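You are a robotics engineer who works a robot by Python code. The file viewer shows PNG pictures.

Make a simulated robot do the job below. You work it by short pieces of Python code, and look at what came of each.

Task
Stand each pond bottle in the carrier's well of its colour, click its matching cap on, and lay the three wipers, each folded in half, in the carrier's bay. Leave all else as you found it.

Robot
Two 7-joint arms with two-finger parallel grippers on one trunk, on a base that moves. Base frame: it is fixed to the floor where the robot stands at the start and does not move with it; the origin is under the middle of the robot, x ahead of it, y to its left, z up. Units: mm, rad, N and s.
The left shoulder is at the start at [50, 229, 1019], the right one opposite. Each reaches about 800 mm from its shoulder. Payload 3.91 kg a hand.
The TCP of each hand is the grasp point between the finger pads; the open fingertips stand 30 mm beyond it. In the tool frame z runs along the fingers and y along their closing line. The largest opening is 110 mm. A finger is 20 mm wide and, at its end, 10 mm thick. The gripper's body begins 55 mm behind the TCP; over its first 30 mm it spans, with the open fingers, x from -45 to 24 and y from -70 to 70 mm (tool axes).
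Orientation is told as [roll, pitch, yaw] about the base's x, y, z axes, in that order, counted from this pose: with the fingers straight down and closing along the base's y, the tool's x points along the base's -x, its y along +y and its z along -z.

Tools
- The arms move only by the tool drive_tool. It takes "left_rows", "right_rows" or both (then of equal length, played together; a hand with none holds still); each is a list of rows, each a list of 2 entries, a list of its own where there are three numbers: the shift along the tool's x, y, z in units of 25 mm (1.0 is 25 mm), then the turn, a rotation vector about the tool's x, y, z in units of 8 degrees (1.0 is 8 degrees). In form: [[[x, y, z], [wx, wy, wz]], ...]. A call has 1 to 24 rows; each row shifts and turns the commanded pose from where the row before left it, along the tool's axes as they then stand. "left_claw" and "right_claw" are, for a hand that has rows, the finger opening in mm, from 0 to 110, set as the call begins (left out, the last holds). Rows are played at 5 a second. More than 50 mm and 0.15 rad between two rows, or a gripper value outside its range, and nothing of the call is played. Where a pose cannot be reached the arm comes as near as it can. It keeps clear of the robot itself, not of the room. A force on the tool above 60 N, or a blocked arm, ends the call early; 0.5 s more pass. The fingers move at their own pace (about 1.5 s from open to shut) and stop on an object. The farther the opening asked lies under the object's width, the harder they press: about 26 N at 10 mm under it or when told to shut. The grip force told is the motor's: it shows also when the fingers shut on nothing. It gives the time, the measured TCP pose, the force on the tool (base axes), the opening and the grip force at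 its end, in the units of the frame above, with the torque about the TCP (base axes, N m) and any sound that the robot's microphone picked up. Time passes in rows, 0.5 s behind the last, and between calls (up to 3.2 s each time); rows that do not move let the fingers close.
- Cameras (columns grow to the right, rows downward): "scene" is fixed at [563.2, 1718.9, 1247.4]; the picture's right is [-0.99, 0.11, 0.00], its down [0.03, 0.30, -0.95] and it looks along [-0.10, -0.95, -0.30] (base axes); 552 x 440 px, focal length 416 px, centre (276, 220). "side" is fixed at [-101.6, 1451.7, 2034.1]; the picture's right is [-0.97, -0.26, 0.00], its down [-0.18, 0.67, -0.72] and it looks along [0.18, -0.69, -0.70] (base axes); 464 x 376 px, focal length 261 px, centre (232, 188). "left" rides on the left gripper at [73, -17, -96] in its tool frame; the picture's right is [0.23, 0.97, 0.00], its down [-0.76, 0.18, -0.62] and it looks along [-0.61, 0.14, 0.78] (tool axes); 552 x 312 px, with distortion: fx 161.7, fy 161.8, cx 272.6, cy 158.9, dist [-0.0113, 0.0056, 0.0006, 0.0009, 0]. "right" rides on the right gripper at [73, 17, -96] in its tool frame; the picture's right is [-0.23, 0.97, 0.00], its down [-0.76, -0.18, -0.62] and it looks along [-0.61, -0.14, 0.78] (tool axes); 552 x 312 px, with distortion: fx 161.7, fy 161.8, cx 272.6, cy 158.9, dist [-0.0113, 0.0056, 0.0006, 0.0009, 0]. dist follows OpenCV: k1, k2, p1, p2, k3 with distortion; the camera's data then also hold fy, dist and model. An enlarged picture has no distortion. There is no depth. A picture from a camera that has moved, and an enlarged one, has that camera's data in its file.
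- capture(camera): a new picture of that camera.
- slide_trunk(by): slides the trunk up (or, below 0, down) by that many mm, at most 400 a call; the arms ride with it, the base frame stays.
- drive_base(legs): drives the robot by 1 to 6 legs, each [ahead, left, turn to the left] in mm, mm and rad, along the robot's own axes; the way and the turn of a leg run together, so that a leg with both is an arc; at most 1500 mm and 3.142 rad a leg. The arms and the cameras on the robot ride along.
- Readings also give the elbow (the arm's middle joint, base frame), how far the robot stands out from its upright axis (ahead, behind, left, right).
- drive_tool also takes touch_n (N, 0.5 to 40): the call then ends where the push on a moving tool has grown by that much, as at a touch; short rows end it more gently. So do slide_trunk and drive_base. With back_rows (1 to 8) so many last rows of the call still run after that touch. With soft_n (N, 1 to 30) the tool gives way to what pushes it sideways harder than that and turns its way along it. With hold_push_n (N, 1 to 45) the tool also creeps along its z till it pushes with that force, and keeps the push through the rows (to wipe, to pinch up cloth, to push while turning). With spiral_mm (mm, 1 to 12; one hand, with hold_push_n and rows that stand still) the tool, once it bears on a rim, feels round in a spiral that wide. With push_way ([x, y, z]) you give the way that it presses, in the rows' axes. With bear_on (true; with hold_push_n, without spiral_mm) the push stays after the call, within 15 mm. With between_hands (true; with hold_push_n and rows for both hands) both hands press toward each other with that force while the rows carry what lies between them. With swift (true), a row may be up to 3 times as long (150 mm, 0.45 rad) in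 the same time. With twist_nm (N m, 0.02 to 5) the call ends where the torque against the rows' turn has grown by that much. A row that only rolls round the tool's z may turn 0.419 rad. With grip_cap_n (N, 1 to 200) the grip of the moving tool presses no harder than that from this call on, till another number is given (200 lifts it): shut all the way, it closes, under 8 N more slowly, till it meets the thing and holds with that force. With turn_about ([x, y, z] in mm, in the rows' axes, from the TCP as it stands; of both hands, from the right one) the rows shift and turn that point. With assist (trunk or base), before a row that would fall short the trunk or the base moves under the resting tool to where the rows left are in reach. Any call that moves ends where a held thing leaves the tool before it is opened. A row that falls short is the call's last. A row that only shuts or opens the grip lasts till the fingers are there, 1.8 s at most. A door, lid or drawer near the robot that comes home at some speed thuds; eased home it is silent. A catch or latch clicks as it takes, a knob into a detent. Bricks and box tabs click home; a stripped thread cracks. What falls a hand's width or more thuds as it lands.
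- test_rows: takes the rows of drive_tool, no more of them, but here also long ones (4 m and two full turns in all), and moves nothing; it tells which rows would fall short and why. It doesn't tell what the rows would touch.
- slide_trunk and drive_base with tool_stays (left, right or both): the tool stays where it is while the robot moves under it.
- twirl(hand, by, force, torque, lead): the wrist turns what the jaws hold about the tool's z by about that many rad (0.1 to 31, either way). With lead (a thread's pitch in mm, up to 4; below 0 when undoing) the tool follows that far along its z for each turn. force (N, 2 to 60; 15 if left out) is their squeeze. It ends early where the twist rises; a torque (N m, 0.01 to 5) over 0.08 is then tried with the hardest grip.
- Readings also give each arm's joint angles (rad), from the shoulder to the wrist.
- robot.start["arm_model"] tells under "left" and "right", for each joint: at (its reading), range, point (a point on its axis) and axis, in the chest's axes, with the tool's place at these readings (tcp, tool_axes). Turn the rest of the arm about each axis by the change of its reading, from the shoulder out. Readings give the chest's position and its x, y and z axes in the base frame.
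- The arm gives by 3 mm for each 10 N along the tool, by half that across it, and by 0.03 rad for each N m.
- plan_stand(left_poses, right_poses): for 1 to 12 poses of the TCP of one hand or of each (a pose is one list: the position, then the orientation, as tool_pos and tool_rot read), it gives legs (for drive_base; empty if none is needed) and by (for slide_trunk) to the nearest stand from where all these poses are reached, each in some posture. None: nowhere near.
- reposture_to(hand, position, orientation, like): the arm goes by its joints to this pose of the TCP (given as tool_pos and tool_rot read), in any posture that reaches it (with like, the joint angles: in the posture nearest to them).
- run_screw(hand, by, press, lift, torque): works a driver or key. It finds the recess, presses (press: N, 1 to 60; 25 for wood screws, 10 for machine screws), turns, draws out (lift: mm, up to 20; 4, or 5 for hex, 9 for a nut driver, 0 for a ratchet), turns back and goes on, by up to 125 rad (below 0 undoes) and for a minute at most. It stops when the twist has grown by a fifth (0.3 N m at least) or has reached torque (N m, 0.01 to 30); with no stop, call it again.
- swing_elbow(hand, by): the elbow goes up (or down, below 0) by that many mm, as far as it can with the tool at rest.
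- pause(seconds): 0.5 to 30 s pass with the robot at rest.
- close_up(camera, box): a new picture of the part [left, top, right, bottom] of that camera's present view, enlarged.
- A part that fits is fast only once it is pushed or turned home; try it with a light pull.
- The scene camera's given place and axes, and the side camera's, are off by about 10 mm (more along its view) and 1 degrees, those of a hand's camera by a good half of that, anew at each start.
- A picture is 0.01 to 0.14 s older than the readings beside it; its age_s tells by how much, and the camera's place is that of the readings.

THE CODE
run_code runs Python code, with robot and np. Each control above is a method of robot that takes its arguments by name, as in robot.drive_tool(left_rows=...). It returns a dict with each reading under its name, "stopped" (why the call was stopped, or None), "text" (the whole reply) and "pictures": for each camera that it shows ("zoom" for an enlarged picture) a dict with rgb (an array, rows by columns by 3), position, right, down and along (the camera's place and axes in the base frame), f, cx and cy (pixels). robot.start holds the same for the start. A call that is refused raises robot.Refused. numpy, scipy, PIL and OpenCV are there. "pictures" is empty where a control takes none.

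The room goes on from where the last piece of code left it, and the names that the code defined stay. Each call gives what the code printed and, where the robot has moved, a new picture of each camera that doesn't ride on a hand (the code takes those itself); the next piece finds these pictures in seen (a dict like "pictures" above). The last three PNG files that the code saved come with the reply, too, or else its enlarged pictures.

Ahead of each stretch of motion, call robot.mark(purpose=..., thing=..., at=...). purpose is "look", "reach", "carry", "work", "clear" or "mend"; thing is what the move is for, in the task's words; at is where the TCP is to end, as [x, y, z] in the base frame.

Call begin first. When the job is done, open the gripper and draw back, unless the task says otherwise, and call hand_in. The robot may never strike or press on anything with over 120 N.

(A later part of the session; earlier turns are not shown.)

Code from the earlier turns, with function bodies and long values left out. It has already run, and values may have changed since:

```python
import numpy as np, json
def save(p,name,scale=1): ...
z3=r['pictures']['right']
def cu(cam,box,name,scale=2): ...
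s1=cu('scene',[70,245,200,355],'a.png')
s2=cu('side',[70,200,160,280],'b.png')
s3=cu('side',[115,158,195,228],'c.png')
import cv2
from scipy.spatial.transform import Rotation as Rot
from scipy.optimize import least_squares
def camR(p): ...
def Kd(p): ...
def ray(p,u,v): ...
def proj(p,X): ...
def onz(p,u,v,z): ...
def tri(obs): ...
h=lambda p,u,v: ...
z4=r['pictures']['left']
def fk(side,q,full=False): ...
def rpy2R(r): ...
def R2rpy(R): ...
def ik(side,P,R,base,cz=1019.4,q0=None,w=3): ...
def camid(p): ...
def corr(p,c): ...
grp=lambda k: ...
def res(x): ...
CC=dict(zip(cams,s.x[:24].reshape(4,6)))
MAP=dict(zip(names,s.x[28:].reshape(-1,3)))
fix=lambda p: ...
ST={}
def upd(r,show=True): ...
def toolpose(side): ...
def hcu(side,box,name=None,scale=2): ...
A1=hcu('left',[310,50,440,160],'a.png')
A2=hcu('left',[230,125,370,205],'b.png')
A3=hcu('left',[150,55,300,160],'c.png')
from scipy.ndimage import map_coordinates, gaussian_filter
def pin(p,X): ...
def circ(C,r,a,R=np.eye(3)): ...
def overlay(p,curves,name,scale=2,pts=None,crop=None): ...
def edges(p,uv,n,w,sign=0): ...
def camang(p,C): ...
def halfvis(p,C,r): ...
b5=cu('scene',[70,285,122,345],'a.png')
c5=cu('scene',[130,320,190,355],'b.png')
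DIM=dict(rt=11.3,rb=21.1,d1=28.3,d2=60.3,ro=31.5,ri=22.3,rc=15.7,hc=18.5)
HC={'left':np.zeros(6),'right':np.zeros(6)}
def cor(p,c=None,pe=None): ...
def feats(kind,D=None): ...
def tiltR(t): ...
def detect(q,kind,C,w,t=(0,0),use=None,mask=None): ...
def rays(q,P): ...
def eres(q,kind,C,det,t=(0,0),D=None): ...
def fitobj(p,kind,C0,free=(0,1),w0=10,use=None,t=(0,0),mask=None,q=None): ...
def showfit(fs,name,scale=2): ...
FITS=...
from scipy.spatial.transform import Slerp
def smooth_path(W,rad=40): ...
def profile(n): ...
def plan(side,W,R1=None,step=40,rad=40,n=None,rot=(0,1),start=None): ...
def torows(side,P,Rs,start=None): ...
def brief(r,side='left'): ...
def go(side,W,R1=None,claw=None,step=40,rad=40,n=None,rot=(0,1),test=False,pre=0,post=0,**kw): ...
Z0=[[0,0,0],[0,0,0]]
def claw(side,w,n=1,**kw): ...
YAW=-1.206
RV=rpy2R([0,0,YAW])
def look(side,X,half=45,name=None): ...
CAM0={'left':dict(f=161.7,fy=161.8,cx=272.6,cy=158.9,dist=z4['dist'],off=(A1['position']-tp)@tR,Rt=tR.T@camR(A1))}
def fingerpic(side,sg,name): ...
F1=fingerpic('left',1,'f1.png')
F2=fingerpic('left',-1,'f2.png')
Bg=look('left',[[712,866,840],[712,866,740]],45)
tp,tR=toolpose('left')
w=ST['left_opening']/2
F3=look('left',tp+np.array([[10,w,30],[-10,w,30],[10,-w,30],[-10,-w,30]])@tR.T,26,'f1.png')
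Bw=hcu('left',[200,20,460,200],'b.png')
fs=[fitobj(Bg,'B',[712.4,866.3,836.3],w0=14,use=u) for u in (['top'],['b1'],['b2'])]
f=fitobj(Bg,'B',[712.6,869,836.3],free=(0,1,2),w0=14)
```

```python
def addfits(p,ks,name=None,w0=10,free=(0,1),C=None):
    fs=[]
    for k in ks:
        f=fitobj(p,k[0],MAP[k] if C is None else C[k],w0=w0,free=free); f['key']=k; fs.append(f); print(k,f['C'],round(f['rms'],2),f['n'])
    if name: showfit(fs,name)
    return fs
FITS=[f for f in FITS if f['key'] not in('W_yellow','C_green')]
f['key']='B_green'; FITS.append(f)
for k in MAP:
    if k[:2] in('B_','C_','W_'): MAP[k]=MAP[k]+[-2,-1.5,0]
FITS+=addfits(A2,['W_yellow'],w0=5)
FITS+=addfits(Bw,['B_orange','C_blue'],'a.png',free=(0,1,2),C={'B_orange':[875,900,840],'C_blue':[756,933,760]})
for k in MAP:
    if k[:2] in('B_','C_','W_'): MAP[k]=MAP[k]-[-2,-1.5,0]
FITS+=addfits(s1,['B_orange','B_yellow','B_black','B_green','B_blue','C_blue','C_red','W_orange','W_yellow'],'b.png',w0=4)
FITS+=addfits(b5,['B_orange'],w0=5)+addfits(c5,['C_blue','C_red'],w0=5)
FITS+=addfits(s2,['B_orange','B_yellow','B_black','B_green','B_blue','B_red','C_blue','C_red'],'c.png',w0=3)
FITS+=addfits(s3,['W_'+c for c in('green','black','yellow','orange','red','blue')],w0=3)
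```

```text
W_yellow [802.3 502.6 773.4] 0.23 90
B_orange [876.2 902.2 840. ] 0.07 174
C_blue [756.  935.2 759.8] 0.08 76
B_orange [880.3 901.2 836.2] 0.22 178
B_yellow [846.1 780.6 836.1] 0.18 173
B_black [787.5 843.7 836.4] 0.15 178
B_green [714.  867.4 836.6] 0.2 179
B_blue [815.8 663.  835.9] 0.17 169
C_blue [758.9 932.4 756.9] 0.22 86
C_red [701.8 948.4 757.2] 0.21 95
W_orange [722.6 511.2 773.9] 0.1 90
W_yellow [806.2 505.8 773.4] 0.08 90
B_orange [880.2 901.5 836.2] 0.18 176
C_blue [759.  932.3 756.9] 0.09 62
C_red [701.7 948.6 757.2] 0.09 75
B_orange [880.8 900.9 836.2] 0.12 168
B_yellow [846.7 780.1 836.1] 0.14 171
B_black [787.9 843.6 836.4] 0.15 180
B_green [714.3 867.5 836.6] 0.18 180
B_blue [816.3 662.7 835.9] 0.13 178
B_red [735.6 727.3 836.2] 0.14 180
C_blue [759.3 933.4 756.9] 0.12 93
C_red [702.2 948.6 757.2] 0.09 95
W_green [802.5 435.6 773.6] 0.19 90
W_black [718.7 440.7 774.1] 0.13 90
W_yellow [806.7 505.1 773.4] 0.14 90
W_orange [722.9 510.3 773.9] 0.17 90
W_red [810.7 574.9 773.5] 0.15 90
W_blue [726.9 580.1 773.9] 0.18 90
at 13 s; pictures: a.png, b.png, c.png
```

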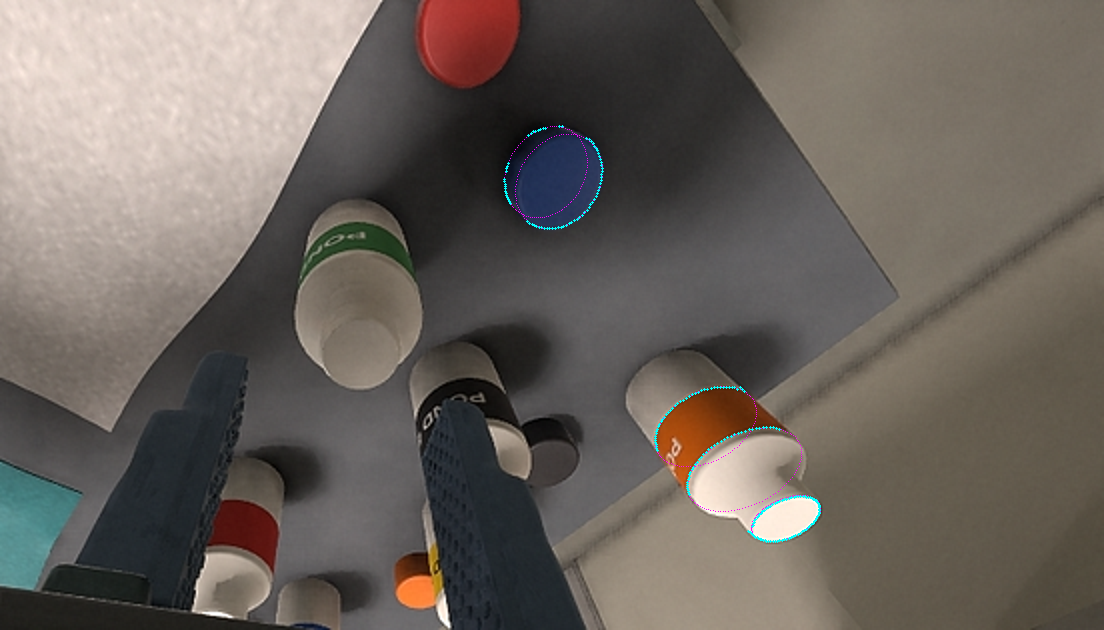

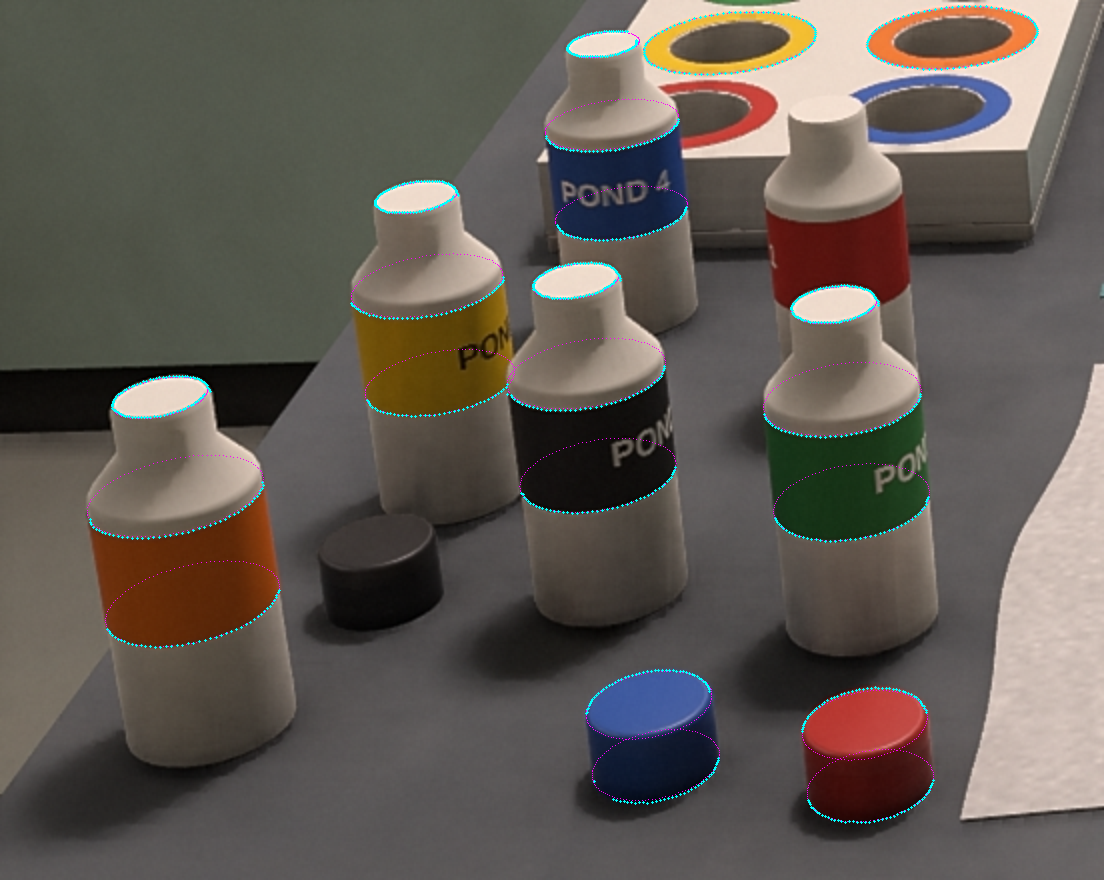

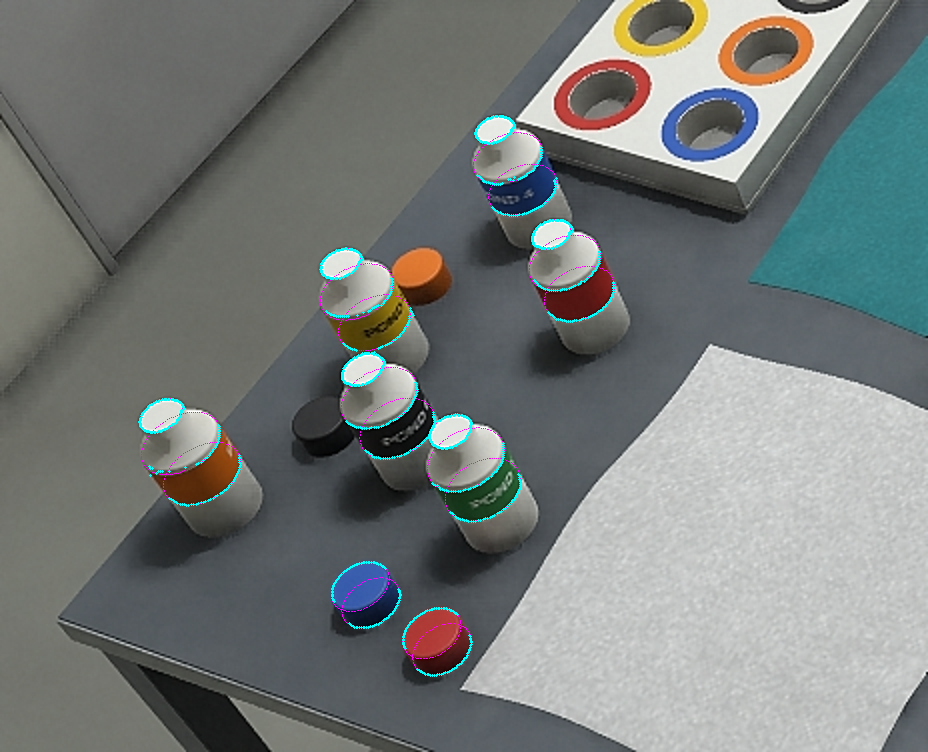

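```python
FING=[(F1,1,1,574,223),(F1,1,-1,467,421),(F2,-1,1,463,191),(F2,-1,-1,472,441),(F3,-1,1,169,140),(F3,1,1,854,286),(F3,1,-1,775,487)]
def bundle(FITS,verbose=True):
    keys=sorted({f['key'] for f in FITS}); pk=lambda p:tuple(p['tp'].round(1))
    poses=sorted({pk(f['p']) for f in FITS if 'side' in f['p']})
    dn=['rt','rb','d1','d2','ro','rc','hc']
    x0=np.r_[HC['left'],CC['scene'],CC['side'],np.zeros(6*len(poses)),[DIM[d] for d in dn],838,774,758,9.7,0.5,30,np.array([[f for f in FITS if f['key']==k][0]['C'][:2] for k in keys]).ravel()]
    n0=18+6*len(poses)
    xs=np.r_[np.tile([1,1,1,.003,.003,.003],3+len(poses)),np.ones(len(x0)-n0)]
    def unpack(x):
        D=dict(DIM); D.update(zip(dn,x[n0:n0+7])); Z=dict(zip('BWC',x[n0+7:n0+10])); XY=dict(zip(keys,x[n0+13:].reshape(-1,2))); return D,Z,XY
    def res(x):
        D,Z,XY=unpack(x); PE=x[18:n0].reshape(-1,6); r=[]; a,e,zt=x[n0+10:n0+13]; cache={}
        for f in FITS:
            p=f['p']
            if id(p) not in cache: cache[id(p)]=cor(p,x[:6],PE[poses.index(pk(p))]) if 'side' in p else corr(p,x[6:12] if camid(p)=='scene' else x[12:18])
            q=cache[id(p)]; C=np.r_[XY[f['key']],Z[f['kind']]]
            sg=.08+.3*np.linalg.norm(C-q['position'])/q['f']
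            e_=eres(q,f['kind'],C,f['det'],D=D)/sg
            r.append(np.sign(e_)*np.sqrt(np.log1p(e_**2))*.4)
        for p,sy,sx,u,v in FING:
            q=cor(p,x[:6]); X=p['tp']+p['tR']@[sx*a,sy*(p['w']+e),zt]; r.append((pin(q,X)[0]-[u/2,v/2])/1.0)
        r+=[x[:3]/4,x[3:6]/.008,x[6:9]/8,x[9:12]/.012,x[12:15]/8,x[15:18]/.012,(PE[:,:3]/1.2).ravel(),(PE[:,3:]/.003).ravel(),[(a-9.8)/.5,(e-.3)/.5,(zt-30)/.5]]
        return np.concatenate(r)
    s=least_squares(res,x0,x_scale=xs); x=s.x; D,Z,XY=unpack(x)
    sd=np.sqrt(np.diag(np.linalg.inv(s.jac.T@s.jac)))
    if verbose:
        print('hand',x[:3].round(2).tolist(),np.degrees(x[3:6]).round(2).tolist(),'sd',sd[:3].round(2).tolist(),np.degrees(sd[3:6]).round(2).tolist())
        for i,p in enumerate(poses): print('pose',p,x[18+6*i:21+6*i],np.degrees(x[21+6*i:24+6*i]).round(2).tolist())
        print({k:round(float(v),2) for k,v in D.items()},{k:round(float(v),1) for k,v in Z.items()},x[n0+10:n0+13].round(2).tolist(),'rms',np.sqrt(np.mean(s.fun**2)))
        for k in keys: print(k,XY[k],end='; ')
    return x,D,Z,XY
x,D,Z,XY=bundle(FITS)
```

```text
hand [0.53, 3.46, 3.62] [-0.35, -0.3, -0.09] sd [0.39, 0.36, 0.67] [0.11, 0.13, 0.09]
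pose (np.float64(541.4), np.float64(831.6), np.float64(1069.3)) [-0.8  0.5  0.2] [0.15, -0.13, 0.07]
pose (np.float64(712.2), np.float64(866.3), np.float64(895.4)) [ 0.7 -0.6 -0.2] [-0.09, -0.17, 0.04]
{'rt': 11.2, 'rb': 21.11, 'd1': 29.12, 'd2': 60.85, 'ro': 31.8, 'ri': 22.3, 'rc': 15.45, 'hc': 19.54} {'B': 837.4, 'W': 774.8, 'C': 758.3} [9.53, 0.78, 29.95] rms 0.18103287532838036
B_black [790.3 845.4]; B_blue [817.9 664.7]; B_green [716.6 869.4]; B_orange [883.5 902.9]; B_red [737.3 729.3]; B_yellow [848.9 782.1]; C_blue [761.8 935.6]; C_red [704.6 951. ]; C_yellow [490.4 707.2]; W_black [720.  442.3]; W_blue [728.4 581.9]; W_green [803.6 437.4]; W_orange [724.2 512.1]; W_red [812.1 576.8]; W_yellow [807.9 507.2];
at 13 s; pictures: none, as the robot has not moved
```

```python
HC['left']=x[:6].copy(); CC['scene']=x[6:12].copy(); CC['side']=x[12:18].copy(); DIM.update(D); ZZ=Z
for k in MAP:
    if k in XY: MAP[k]=np.r_[XY[k],Z[k[0]]]
    elif k[0]=='C': MAP[k]=np.r_[MAP[k][:2]+[2.5,2.5],Z['C']]
    else: MAP[k]=MAP[k]+[2,2.5,1]
f=fitobj(Bg,'B',MAP['B_green'],free=(0,1,2),w0=6); print(f['C'],f['rms'],f['n'])
f=fitobj(Bg,'B',MAP['B_green'],w0=6); print(f['C'],f['rms'],f['n'])
C=f['C']
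go('left',[[C[0],C[1],875],[C[0],C[1],C[2]+17.5]],RV,rad=15,step=20)
r=claw('left',0,grip_cap_n=15)
tp,tR=toolpose('left')
G1=look('left',[tp+[0,0,-15],tp+[0,0,-115]],45,'a.png')
f=fitobj(G1,'B',C,free=(0,1,2,3,4),w0=8); print(f['C'],(f['C']-tp)@tR,np.degrees(f['t']),f['rms'],f['n']); showfit([f],'a.png')
```

```text
[715.2 870.4 838.2] 0.055913968563390364 151
[715.3 870.2 837.4] 0.07082567137944822 151
L t 14.3 pos [715.3, 869.9, 855.1] rot [-0.002, -0.002, -1.206] F [-0.1, 0.0, 0.0] T [0.01, -0.01, 0.0] open 47.7 grip 0.0 q [1.92, 0.72, 1.7, 1.66, 1.32, 1.19, 0.83]
  !! None ["left joints allow a turn about the tool's z of: [4.538, -2.094]"]
L t 15.8 pos [715.2, 869.6, 854.9] rot [0.002, 0.005, -1.206] F [0.0, 0.0, 0.0] T [0.0, -0.02, 0.0] open 22.4 grip 15.5 q [1.92, 0.72, 1.71, 1.66, 1.32, 1.19, 0.83]
  !! None ["left joints allow a turn about the tool's z of: [4.538, -2.094]"]
[714.9 870.1 837.8] [ 0.4 -0.1 17.1] [ 0.4 -0.1] 0.04191632180440352 120
at 16 s; pictures: scene, side, a.png
```

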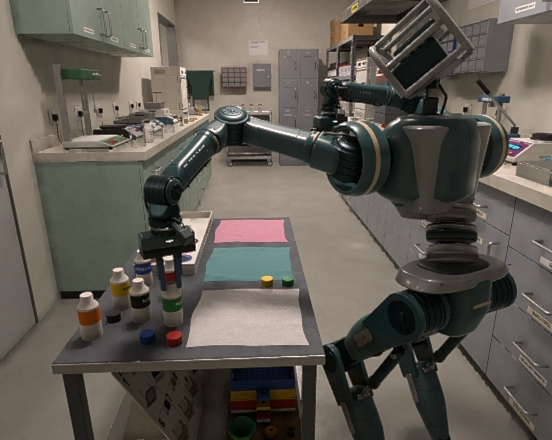

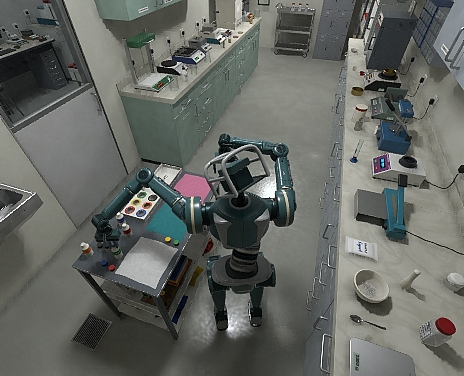

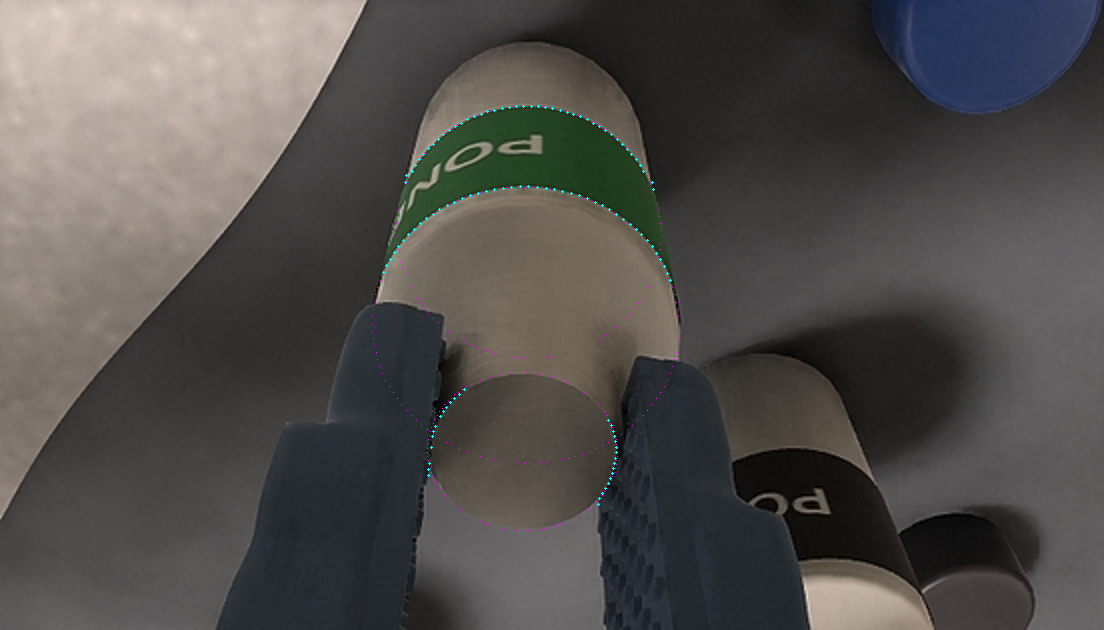

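```python
W=MAP['W_green']; tp,tR=toolpose('left')
path=[[tp[0],tp[1],975],[W[0]-15,W[1]+40,975],[W[0],W[1],905]]
go('left',path,RV,rad=[50,60],test=True)
robot.mark(purpose='carry',thing='green pond bottle',at=[float(W[0]),float(W[1]),859])
go('left',path,RV,rad=[50,60])
tp,tR=toolpose('left')
G2=look('left',[tp+[0,0,-15],W,W+[-12,30,0]],45,'b.png')
fb=fitobj(G2,'B',tp+tR@[0,0,17],free=(0,1,2,3,4),w0=8); print(fb['C'],(fb['C']-tp)@tR,np.degrees(fb['t']),fb['rms'],fb['n'])
fw=fitobj(G2,'W',W,w0=8); print(fw['C'],fw['rms'],fw['n']); showfit([fb,fw],'a.png')
G3=hcu('left',[170,20,400,180],'c.png')
```

```text
every row is in reach
L t 19.7 pos [803.1, 437.4, 906.2] rot [0.002, -0.003, -1.204] F [0.0, 0.0, 0.0] T [0.0, -0.01, 0.01] open 22.4 grip 15.0 q [1.66, 0.37, 1.71, 0.61, 1.39, 1.54, 2.18]
  !! None ["left joints allow a turn about the tool's z of: [5.236, -0.698]"]
[802.5 438.  889.7] [ 0.8 -0.4 16.5] [-0.1 -0.6] 0.046178500066765826 117
[802.7 440.3 774.8] 0.19280037083462703 56
at 20 s; pictures: scene, side, b.png, a.png, c.png
```

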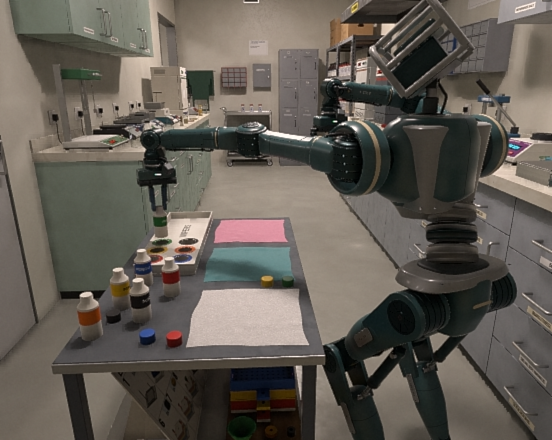

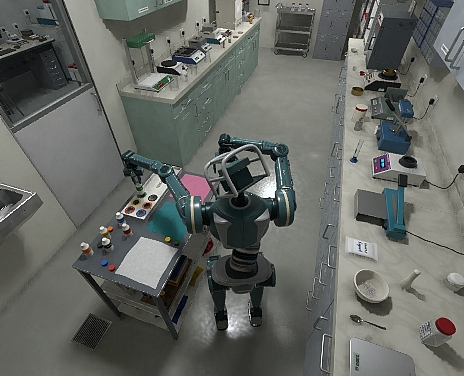

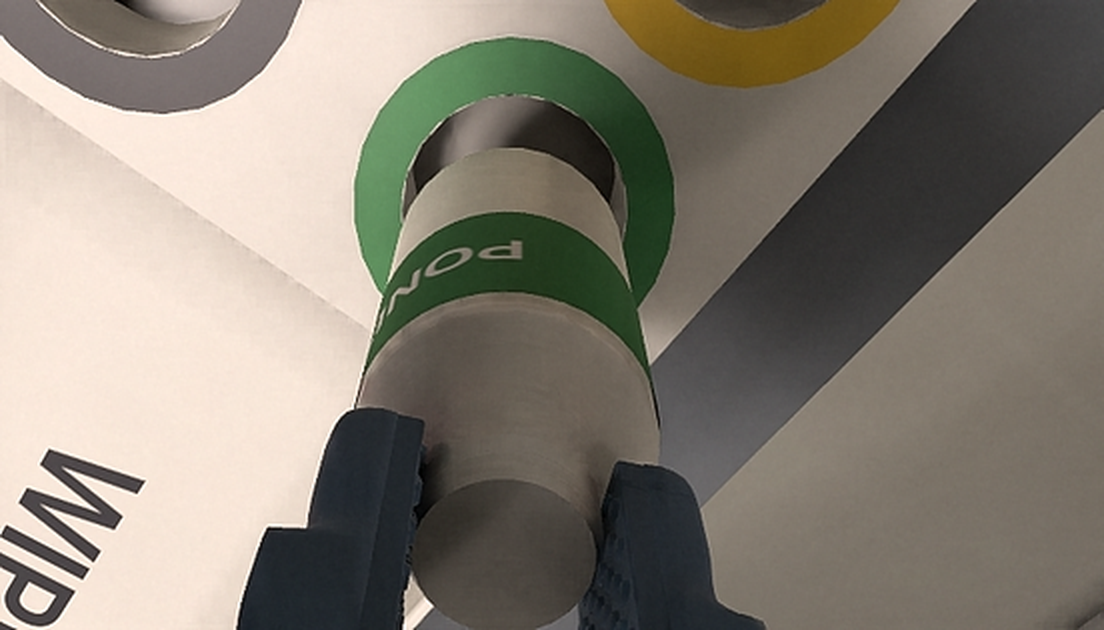

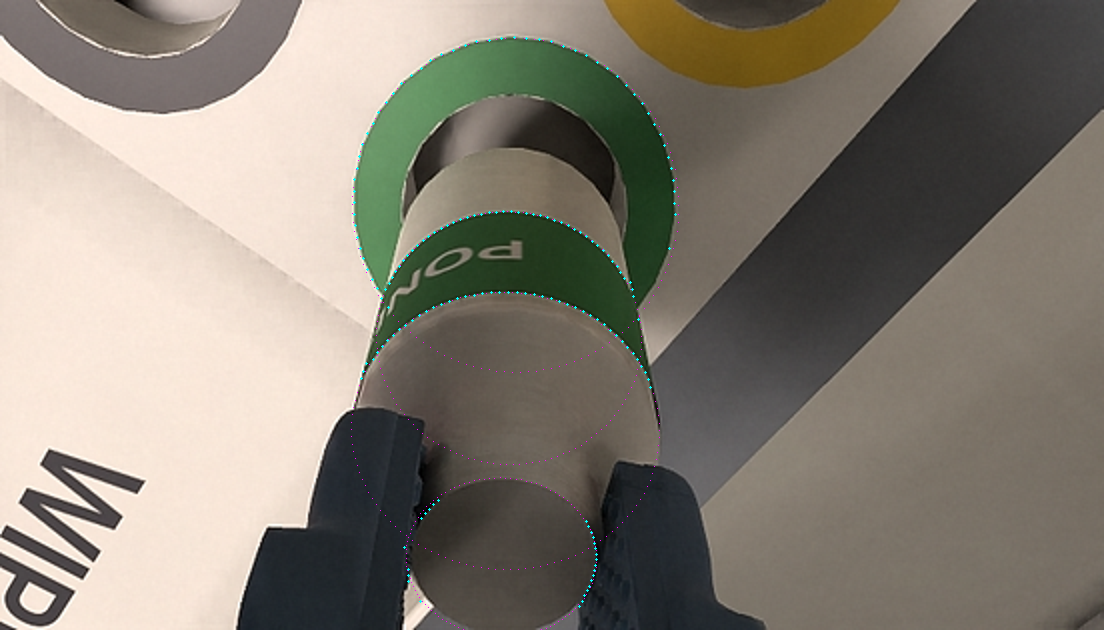

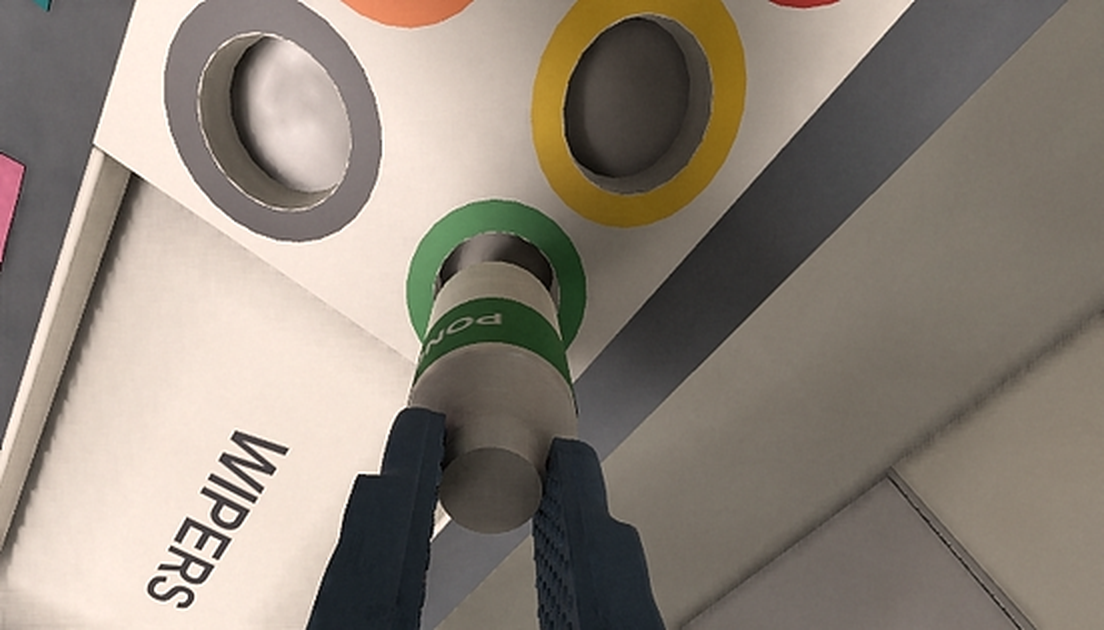

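```python
DIM.update(r3=20.4,d3=97.3)
_feats=feats
def feats(kind,D=None):
    D=D or DIM
    if kind=='B': return [('top',D['rt'],0,'all',0),('b1',D['rb'],-D['d1'],'near',0),('b2',D['rb'],-D['d2'],'near',0),('foot',D['r3'],-D['d3'],'near',0)]
    if kind=='W': return [('o',D['ro'],0,'all',0)]
    if kind=='C': return [('far',D['rc'],-.5,'far',0),('bot',16.0,-D['hc'],'near',0)]
# foot shape from the standing bottle
for p in (Bg,G1):
    f0=fitobj(p,'B',[715.2,870.2,837.6],w0=4,use=['top','b1','b2'])
    det=detect(f0['q'],'B',f0['C'],5,use=['foot']); e=eres(f0['q'],'B',f0['C'],det); print(f0['C'],np.round(np.median(e),2),e[::4].round(2).tolist())
def notbottle(q,fb):
    R=tiltR(fb['t']); a=np.linspace(0,2*np.pi,40)
    H=cv2.convexHull(np.vstack([pin(q,circ(fb['C']+R[:,2]*dz,23,a,R)) for dz in(0,-98)]).astype(np.float32))
    return lambda P:np.array([cv2.pointPolygonTest(H,(float(u),float(v)),False)<0 for u,v in P])
fw=fitobj(G2,'W',W,free=(0,1,2),w0=8,mask=notbottle(cor(G2),fb)); print(fw['C'],fw['rms'],fw['n'])
for k in ('W_black','W_yellow'):
    f=fitobj(G3,'W',MAP[k]+[-1,2,0],free=(0,1,2),w0=8); print(k,f['C'],f['rms'],f['n'])
    f=fitobj(G3,'W',MAP[k]+[-1,2,0],w0=8); print(k,f['C'],f['rms'],f['n'])
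fb=fitobj(G2,'B',tp+tR@[0,0,17],free=(0,1,2,3,4),w0=6); print(fb['C'],np.degrees(fb['t']),'foot',fb['C']-tiltR(fb['t'])[:,2]*98,fb['rms']); showfit([fb,fw],'a.png')
```

```text
[715.4 870.3 837.6] 0.46 [0.19, 0.25, 0.28, 0.31, 0.35, 0.48, 0.49, 0.59, 0.52, 0.59, 0.59, 0.72]
[715.1 870.3 837.6] 0.34 [0.6, 0.61, 0.52, 0.52, 0.5, 0.41, 0.34, 0.24, 0.2, 0.17, 0.24, 0.3]
[802.8 439.5 770.3] 0.0430475707007681 58
W_black [719.3 444.6 771.4] 0.04469477838060048 77
W_black [719.5 445.8 774.8] 0.2373997269977789 70
W_yellow [807.  509.2 770.4] 0.045259656917686825 70
W_yellow [805.8 509.6 774.8] 0.2910078211414873 65
[803.1 437.3 888.1] [ 0.2 -0.1] foot [803.3 437.7 790.1] 0.08879950533312952
at 20 s; pictures: a.png
```

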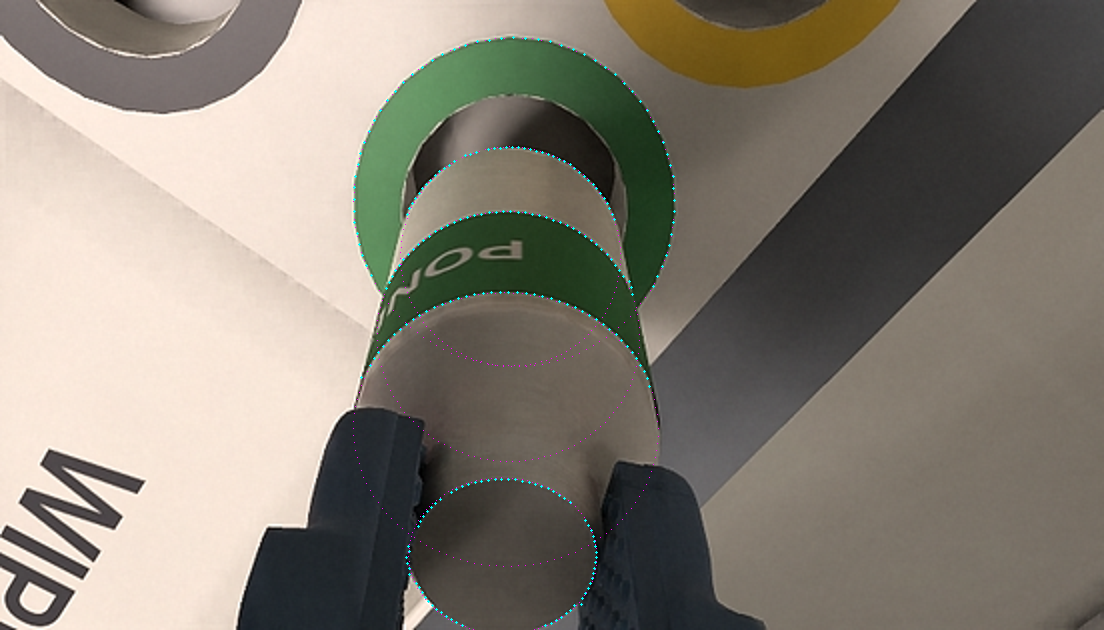

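```python
DIM['r3']=20.85
fb=fitobj(G2,'B',tp+tR@[0,0,17],free=(0,1,2,3,4),w0=6); foot=fb['C']-tiltR(fb['t'])[:,2]*98; print(fb['C'],np.degrees(fb['t']),foot,fb['rms'])
d=fw['C']-foot; print(d)
T=tp+[d[0],d[1],0]
r=go('left',[[T[0],T[1],tp[2]-9],[T[0],T[1],850]],None,rad=3,step=9,touch_n=4)
tp,tR=toolpose('left')
G4=look('left',[tp+[0,0,-15],W,W+[-12,30,0]],45,'b.png')
fb=fitobj(G4,'B',tp+tR@[0,0,17],free=(0,1,2,3,4),w0=8,use=['top','b1','b2']); print(fb['C'],(fb['C']-tp)@tR,np.degrees(fb['t']),fb['rms'],fb['n'])
fw=fitobj(G4,'W',fw['C'],free=(0,1,2),w0=8,mask=notbottle(cor(G4),fb)); print(fw['C'],fw['rms'],fw['n']); showfit([fb,fw],'a.png')
```

```text
[802.8 437.7 888.6] [-0.2 -0.4] [803.5 437.4 790.6] 0.08245077531209355
[ -0.7   2.2 -20.3]
L t 22.6 pos [801.9, 439.9, 858.7] rot [0.002, -0.003, -1.204] F [0.2, 0.1, 0.4] T [-0.02, 0.01, 0.0] open 22.4 grip 14.9 q [1.57, 0.36, 1.75, 0.63, 1.43, 1.46, 2.16]
  !! stopped in row 9 (left hand): the force on the tool changed by as much as was asked; the commanded pose now lies on the row's line, as far along as the tool got ["left joints allow a turn about the tool's z of: [5.236, -0.698]", "stopped in row 9 (left hand): the force on the tool changed by as much as was asked; the commanded pose now lies on the row's line, as far along as the tool got"]
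[802.  439.6 840.5] [-0.2 -0.  18.2] [0.5 0.1] 0.08576642061463645 173
[802.4 439.9 770.7] 0.0408048225224946 58
at 23 s; pictures: scene, side, b.png, a.png
```

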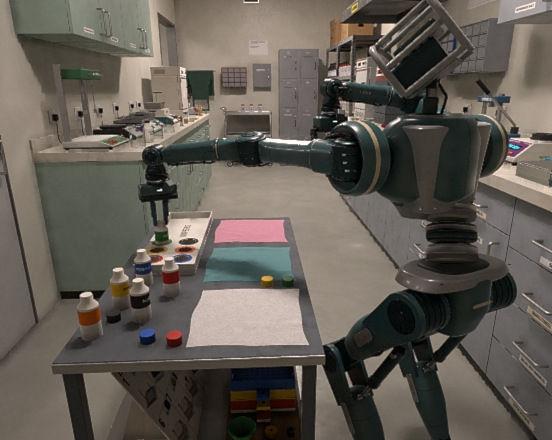

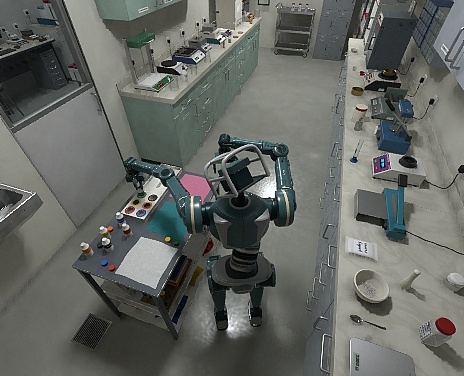

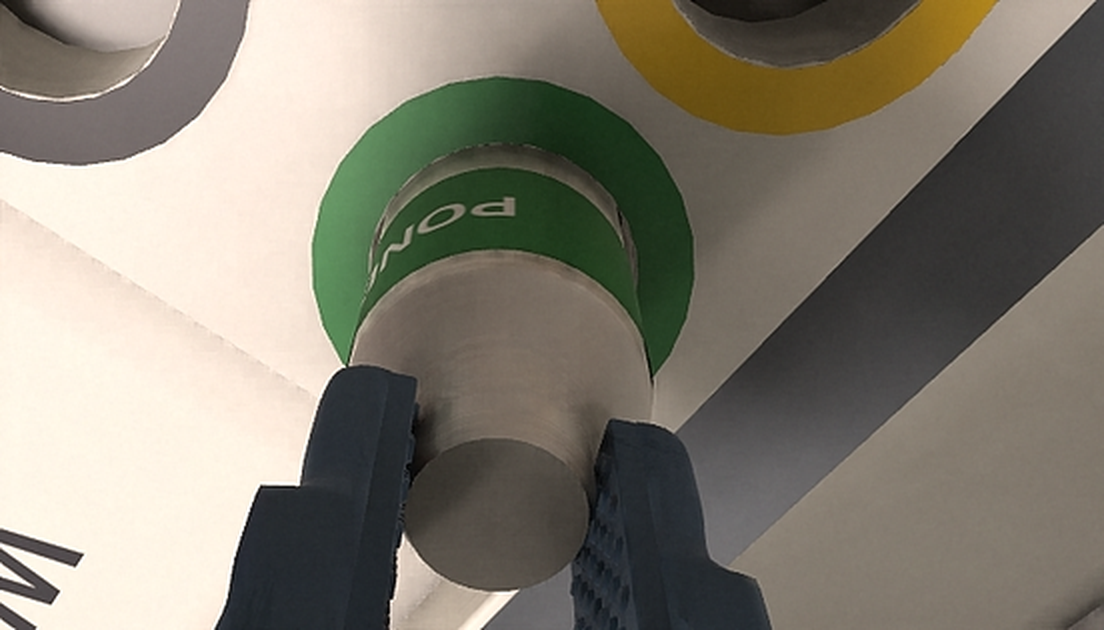

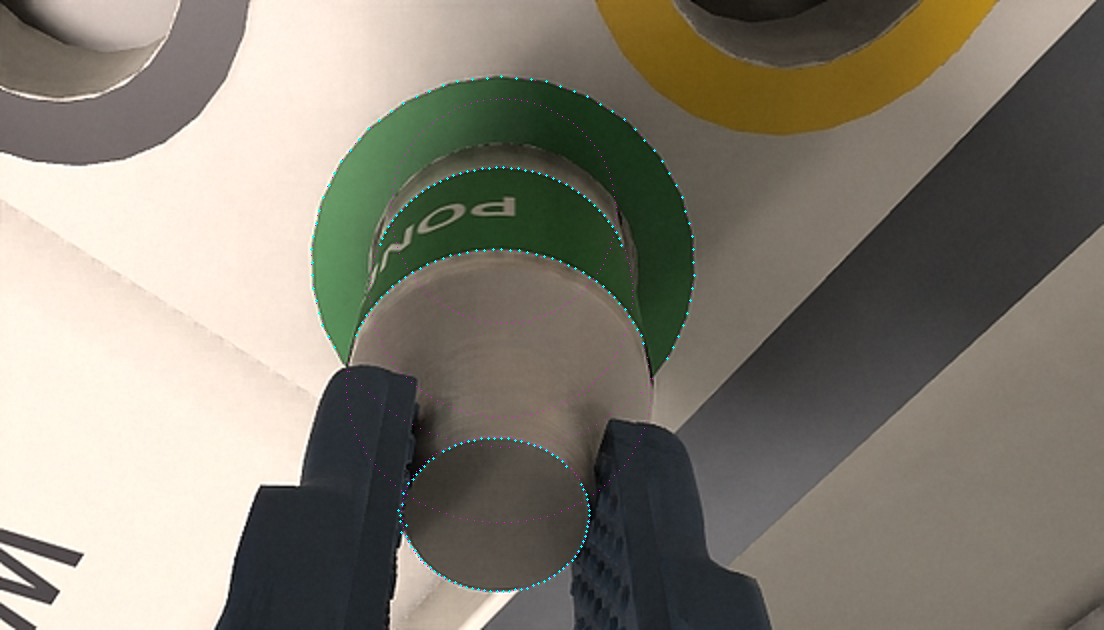

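```python
PLACED={'green':dict(tp=tp.copy(),top=fb['C'].copy(),well=fw['C'].copy())}
def brief(r,side='left'):
    for s in ([side] if side!='both' else ['left','right']):
        print(s[0].upper(),'t',r['t'],'pos',r[s+'_tool_pos'],'rot',r[s+'_tool_rot'],'F',r[s+'_wrist_force'],'T',r[s+'_ft_torque'],'open',r[s+'_opening'],'grip',r[s+'_grip_force'],'q',np.round(r[s+'_joint angles'],2).tolist())
    known=('left_','right_','t:','trunk travel','robot x','stands out','chest ','left joints allow','right joints allow')
    ex=[l for l in r['text'].split('\n') if not l.startswith(known)]
    if ex or r['stopped']: print('  !!',ex or r['stopped'])
fl=lambda v:[round(float(a),1) for a in v]
def reach_bottle(c,R=None,off=(-1,1,0)):
    R=RV if R is None else R
    tp,tR=toolpose('left'); B=MAP['B_'+c]+off
    robot.mark(purpose='clear',thing='pond bottle in its well',at=fl([tp[0],tp[1],tp[2]+45]))
    claw('left',46)
    robot.mark(purpose='reach',thing=c+' pond bottle',at=fl(B+[0,0,17.5]))
    H=B+[0,0,17.5]-R[:,2]*38
    go('left',[[tp[0],tp[1],912],[H[0],H[1],912],H],R,rad=[30,18],rot=(.15,.9))
    p=look('left',[B,B-[0,0,98]],45)
    f=fitobj(p,'B',B,free=(0,1,2),w0=14); print('bottle',f['C'],f['C']-MAP['B_'+c],round(f['rms'],3),f['n']); showfit([f],'a.png'); return f
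f=reach_bottle('black')
```

```text
L t 23.4 pos [802.0, 439.9, 858.6] rot [0.002, -0.003, -1.204] F [0.1, 0.1, -0.1] T [-0.01, 0.01, 0.0] open 46.4 grip 0.0 q [1.57, 0.36, 1.75, 0.63, 1.43, 1.46, 2.16]
L t 26.6 pos [790.5, 847.1, 892.8] rot [-0.004, 0.0, -1.206] F [0.1, -0.1, 0.1] T [0.01, 0.01, 0.01] open 46.4 grip 0.0 q [1.78, 0.77, 1.62, 1.31, 1.37, 1.43, 1.08]
bottle [794.6 845.7 822.1] [  4.3   0.4 -15.3] 0.208 81
at 27 s; pictures: scene, side, a.png
```

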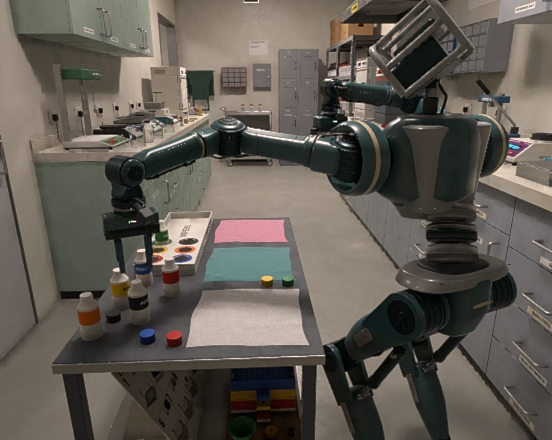

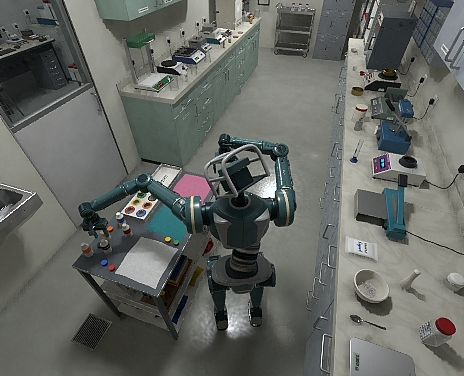

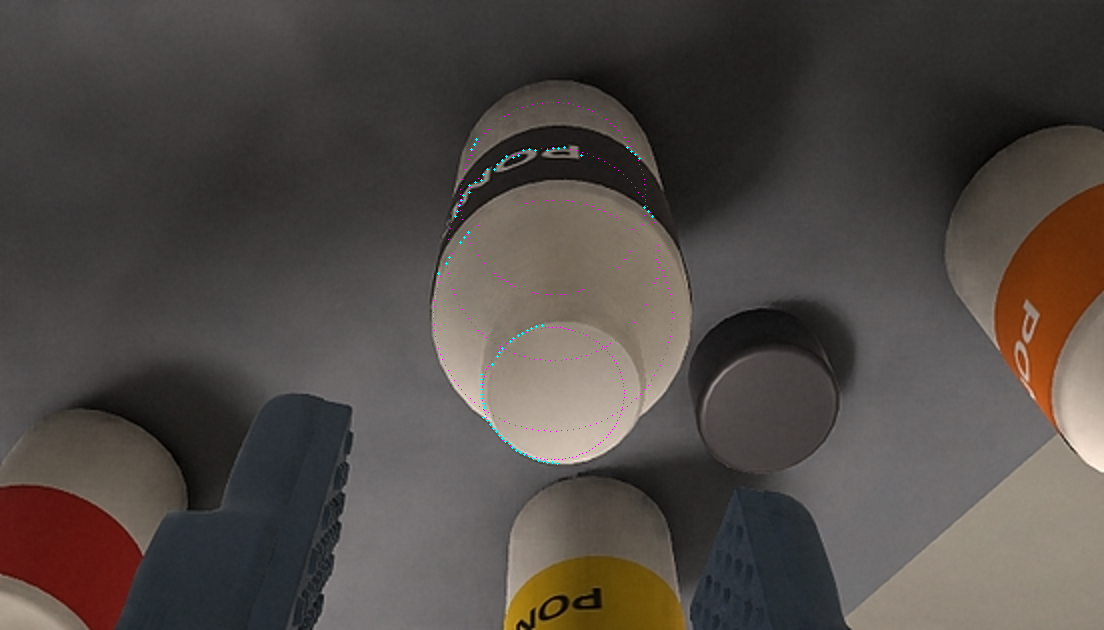

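```python
def coarse(p,kind,C0,rng=(6,6,5),use=None,mask=None,t=(0,0),st=.6):
    q=cor(p); g=gaussian_filter(p['rgb'].astype(float),(1.2,1.2,0)); gy,gx=np.gradient(g,axis=(0,1))
    R=tiltR(t); Xs=[];Ns=[]
    for nm,r,dz,arc,sg in feats(kind):
        if use and nm not in use: continue
        c=np.array(C0)+R[:,2]*dz; a0=camang(q,c); hv=halfvis(q,c,r)
        a={'all':np.linspace(0,2*np.pi,48,endpoint=False),'near':a0+np.linspace(-hv+.15,hv-.15,30),'far':a0+np.linspace(hv+.1,2*np.pi-hv-.1,36)}[arc]
        X=circ(c,r,a,R); uv=pin(q,X); tg=pin(q,circ(c,r,a+.01,R))-uv; n=np.c_[tg[:,1],-tg[:,0]]; n/=np.linalg.norm(n,axis=1)[:,None]
        ok=mask(uv) if mask else np.ones(len(a),bool); Xs.append(X[ok]);Ns.append(n[ok])
    X=np.vstack(Xs);N=np.vstack(Ns)
    D=np.array(np.meshgrid(np.arange(-rng[0],rng[0]+.01,st),np.arange(-rng[1],rng[1]+.01,st),np.arange(-rng[2],rng[2]+.01,1.))).reshape(3,-1).T
    uv=pin(q,(X[None]+D[:,None]).reshape(-1,3)); H,W=g.shape[:2]
    i=np.clip(uv[:,1].astype(int),0,H-1); j=np.clip(uv[:,0].astype(int),0,W-1); NN=np.tile(N,(len(D),1))
    m=np.linalg.norm(gx[i,j]*NN[:,:1]+gy[i,j]*NN[:,1:],axis=1)
    sc=np.sqrt(np.minimum(m,40)).reshape(len(D),-1).mean(1); return np.array(C0)+D[sc.argmax()]
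def find(p,kind,C0,rng=(6,6,5),free=(0,1,2),use=None,mask=None,t=(0,0)):
    return fitobj(p,kind,coarse(p,kind,C0,rng,use,mask,t),free=free,w0=3,use=use,mask=mask,t=t)
p=f['p']; f=find(p,'B',MAP['B_black']); print(f['C'],f['C']-MAP['B_black'],f['rms'],f['n']); showfit([f],'a.png')
f2=find(p,'B',MAP['B_black'],use=['b1','b2','foot']); print(f2['C'],f2['rms'])
fc=find(p,'C',MAP['C_black']); print(fc['C'],fc['rms'],MAP['C_black'])
```

```text
[791.4 852.6 837.4] [1.1 7.3 0. ] 0.07832758206836263 217
[791.4 852.5 836.7] 0.07676838798067437
[853.7 843.6 757.8] 0.04675966996504559 [853.6 844.1 758.3]
at 27 s; pictures: a.png
```

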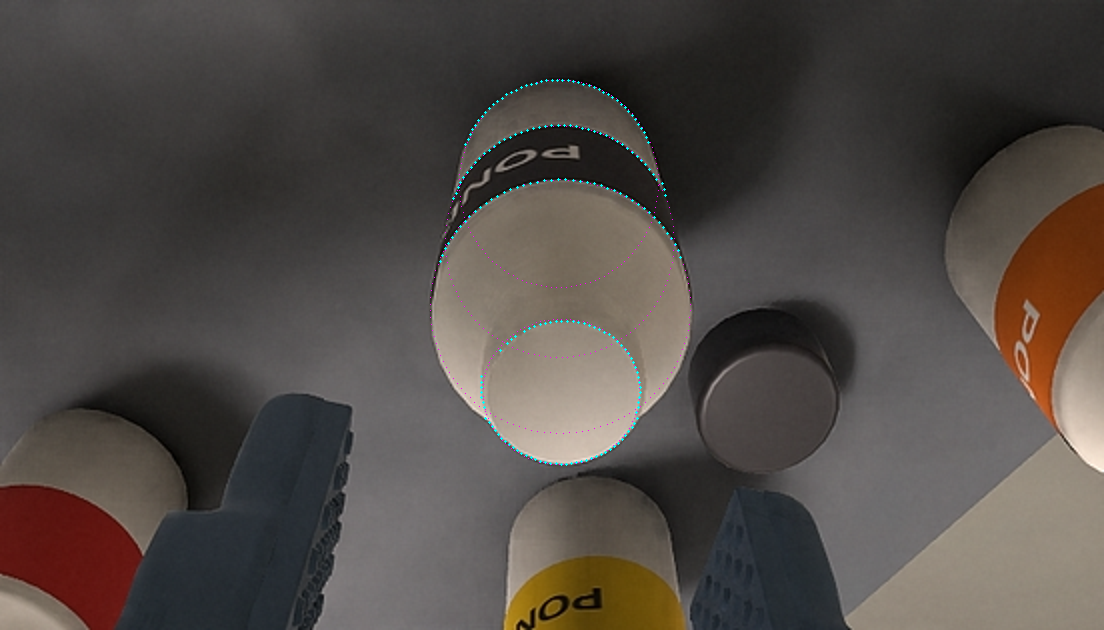

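```python
s6=cu('scene',[70,245,200,355],'b.png'); s7=cu('side',[70,200,160,280],'c.png')
for pp in (s1,s6,s2,s7):
    for k in ('B_black','B_orange','B_yellow','B_red','B_blue'):
        g=find(pp,'B',MAP[k],rng=(9,9,0),free=(0,1),use=['b1','b2']); print(k,g['C'][:2]-MAP[k][:2],round(g['rms'],2),end=' | ')
    print()
g=find(Bw,'B',MAP['B_black'],rng=(9,9,0),free=(0,1),use=['foot','b2']); print(g['C'])
g=find(G1,'B',MAP['B_black'],rng=(9,9,0),free=(0,1),use=['foot','b2']); print(g['C'])
```

```text
b.png {'position': [563.2, 1718.9, 1247.4], 'right': [-0.9942, 0.1072, 0.0], 'down': [0.0321, 0.298, -0.954], 'along': [-0.1023, -0.9485, -0.2997], 'f': 1665.6, 'cx': 840.0, 'cy': -100.0, 'age_s': 0.105} (440, 552, 3)
c.png {'position': [-101.6, 1451.7, 2034.1], 'right': [-0.9668, -0.2554, 0.0], 'down': [-0.1782, 0.6747, -0.7162], 'along': [0.1829, -0.6925, -0.6979], 'f': 1226.4, 'cx': 781.9, 'cy': -56.4, 'age_s': 0.087} (376, 464, 3)
B_black [-0.   0.1] 0.07 | B_orange [-0.   0.1] 0.04 | B_yellow [-0.   0.1] 0.06 | B_red [0.  0.1] 0.08 | B_blue [-0.  0.] 0.08 | 
B_black [ 8.7 -3.9] 0.23 | B_orange [-0.1  0.1] 0.04 | B_yellow [-0.   0.2] 0.05 | B_red [ 0.1 -0. ] 0.08 | B_blue [ 0.1 -0. ] 0.06 | 
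B_black [0.1 0.1] 0.1 | B_orange [0.1 0.1] 0.07 | B_yellow [ 0.2 -0.1] 0.22 | B_red [ 0.1 -0.2] 0.1 | B_blue [ 0.2 -0.1] 0.11 | 
B_black [7.8 8.9] 1.14 | B_orange [0.  0.2] 0.07 | B_yellow [-0.4 -0.1] 0.39 | B_red [ 0.1 -0.1] 0.1 | B_blue [ 0.2 -0. ] 0.1 | 
[789.  846.1 837.4]
[788.8 846.4 837.4]
at 27 s; pictures: b.png, c.png
```

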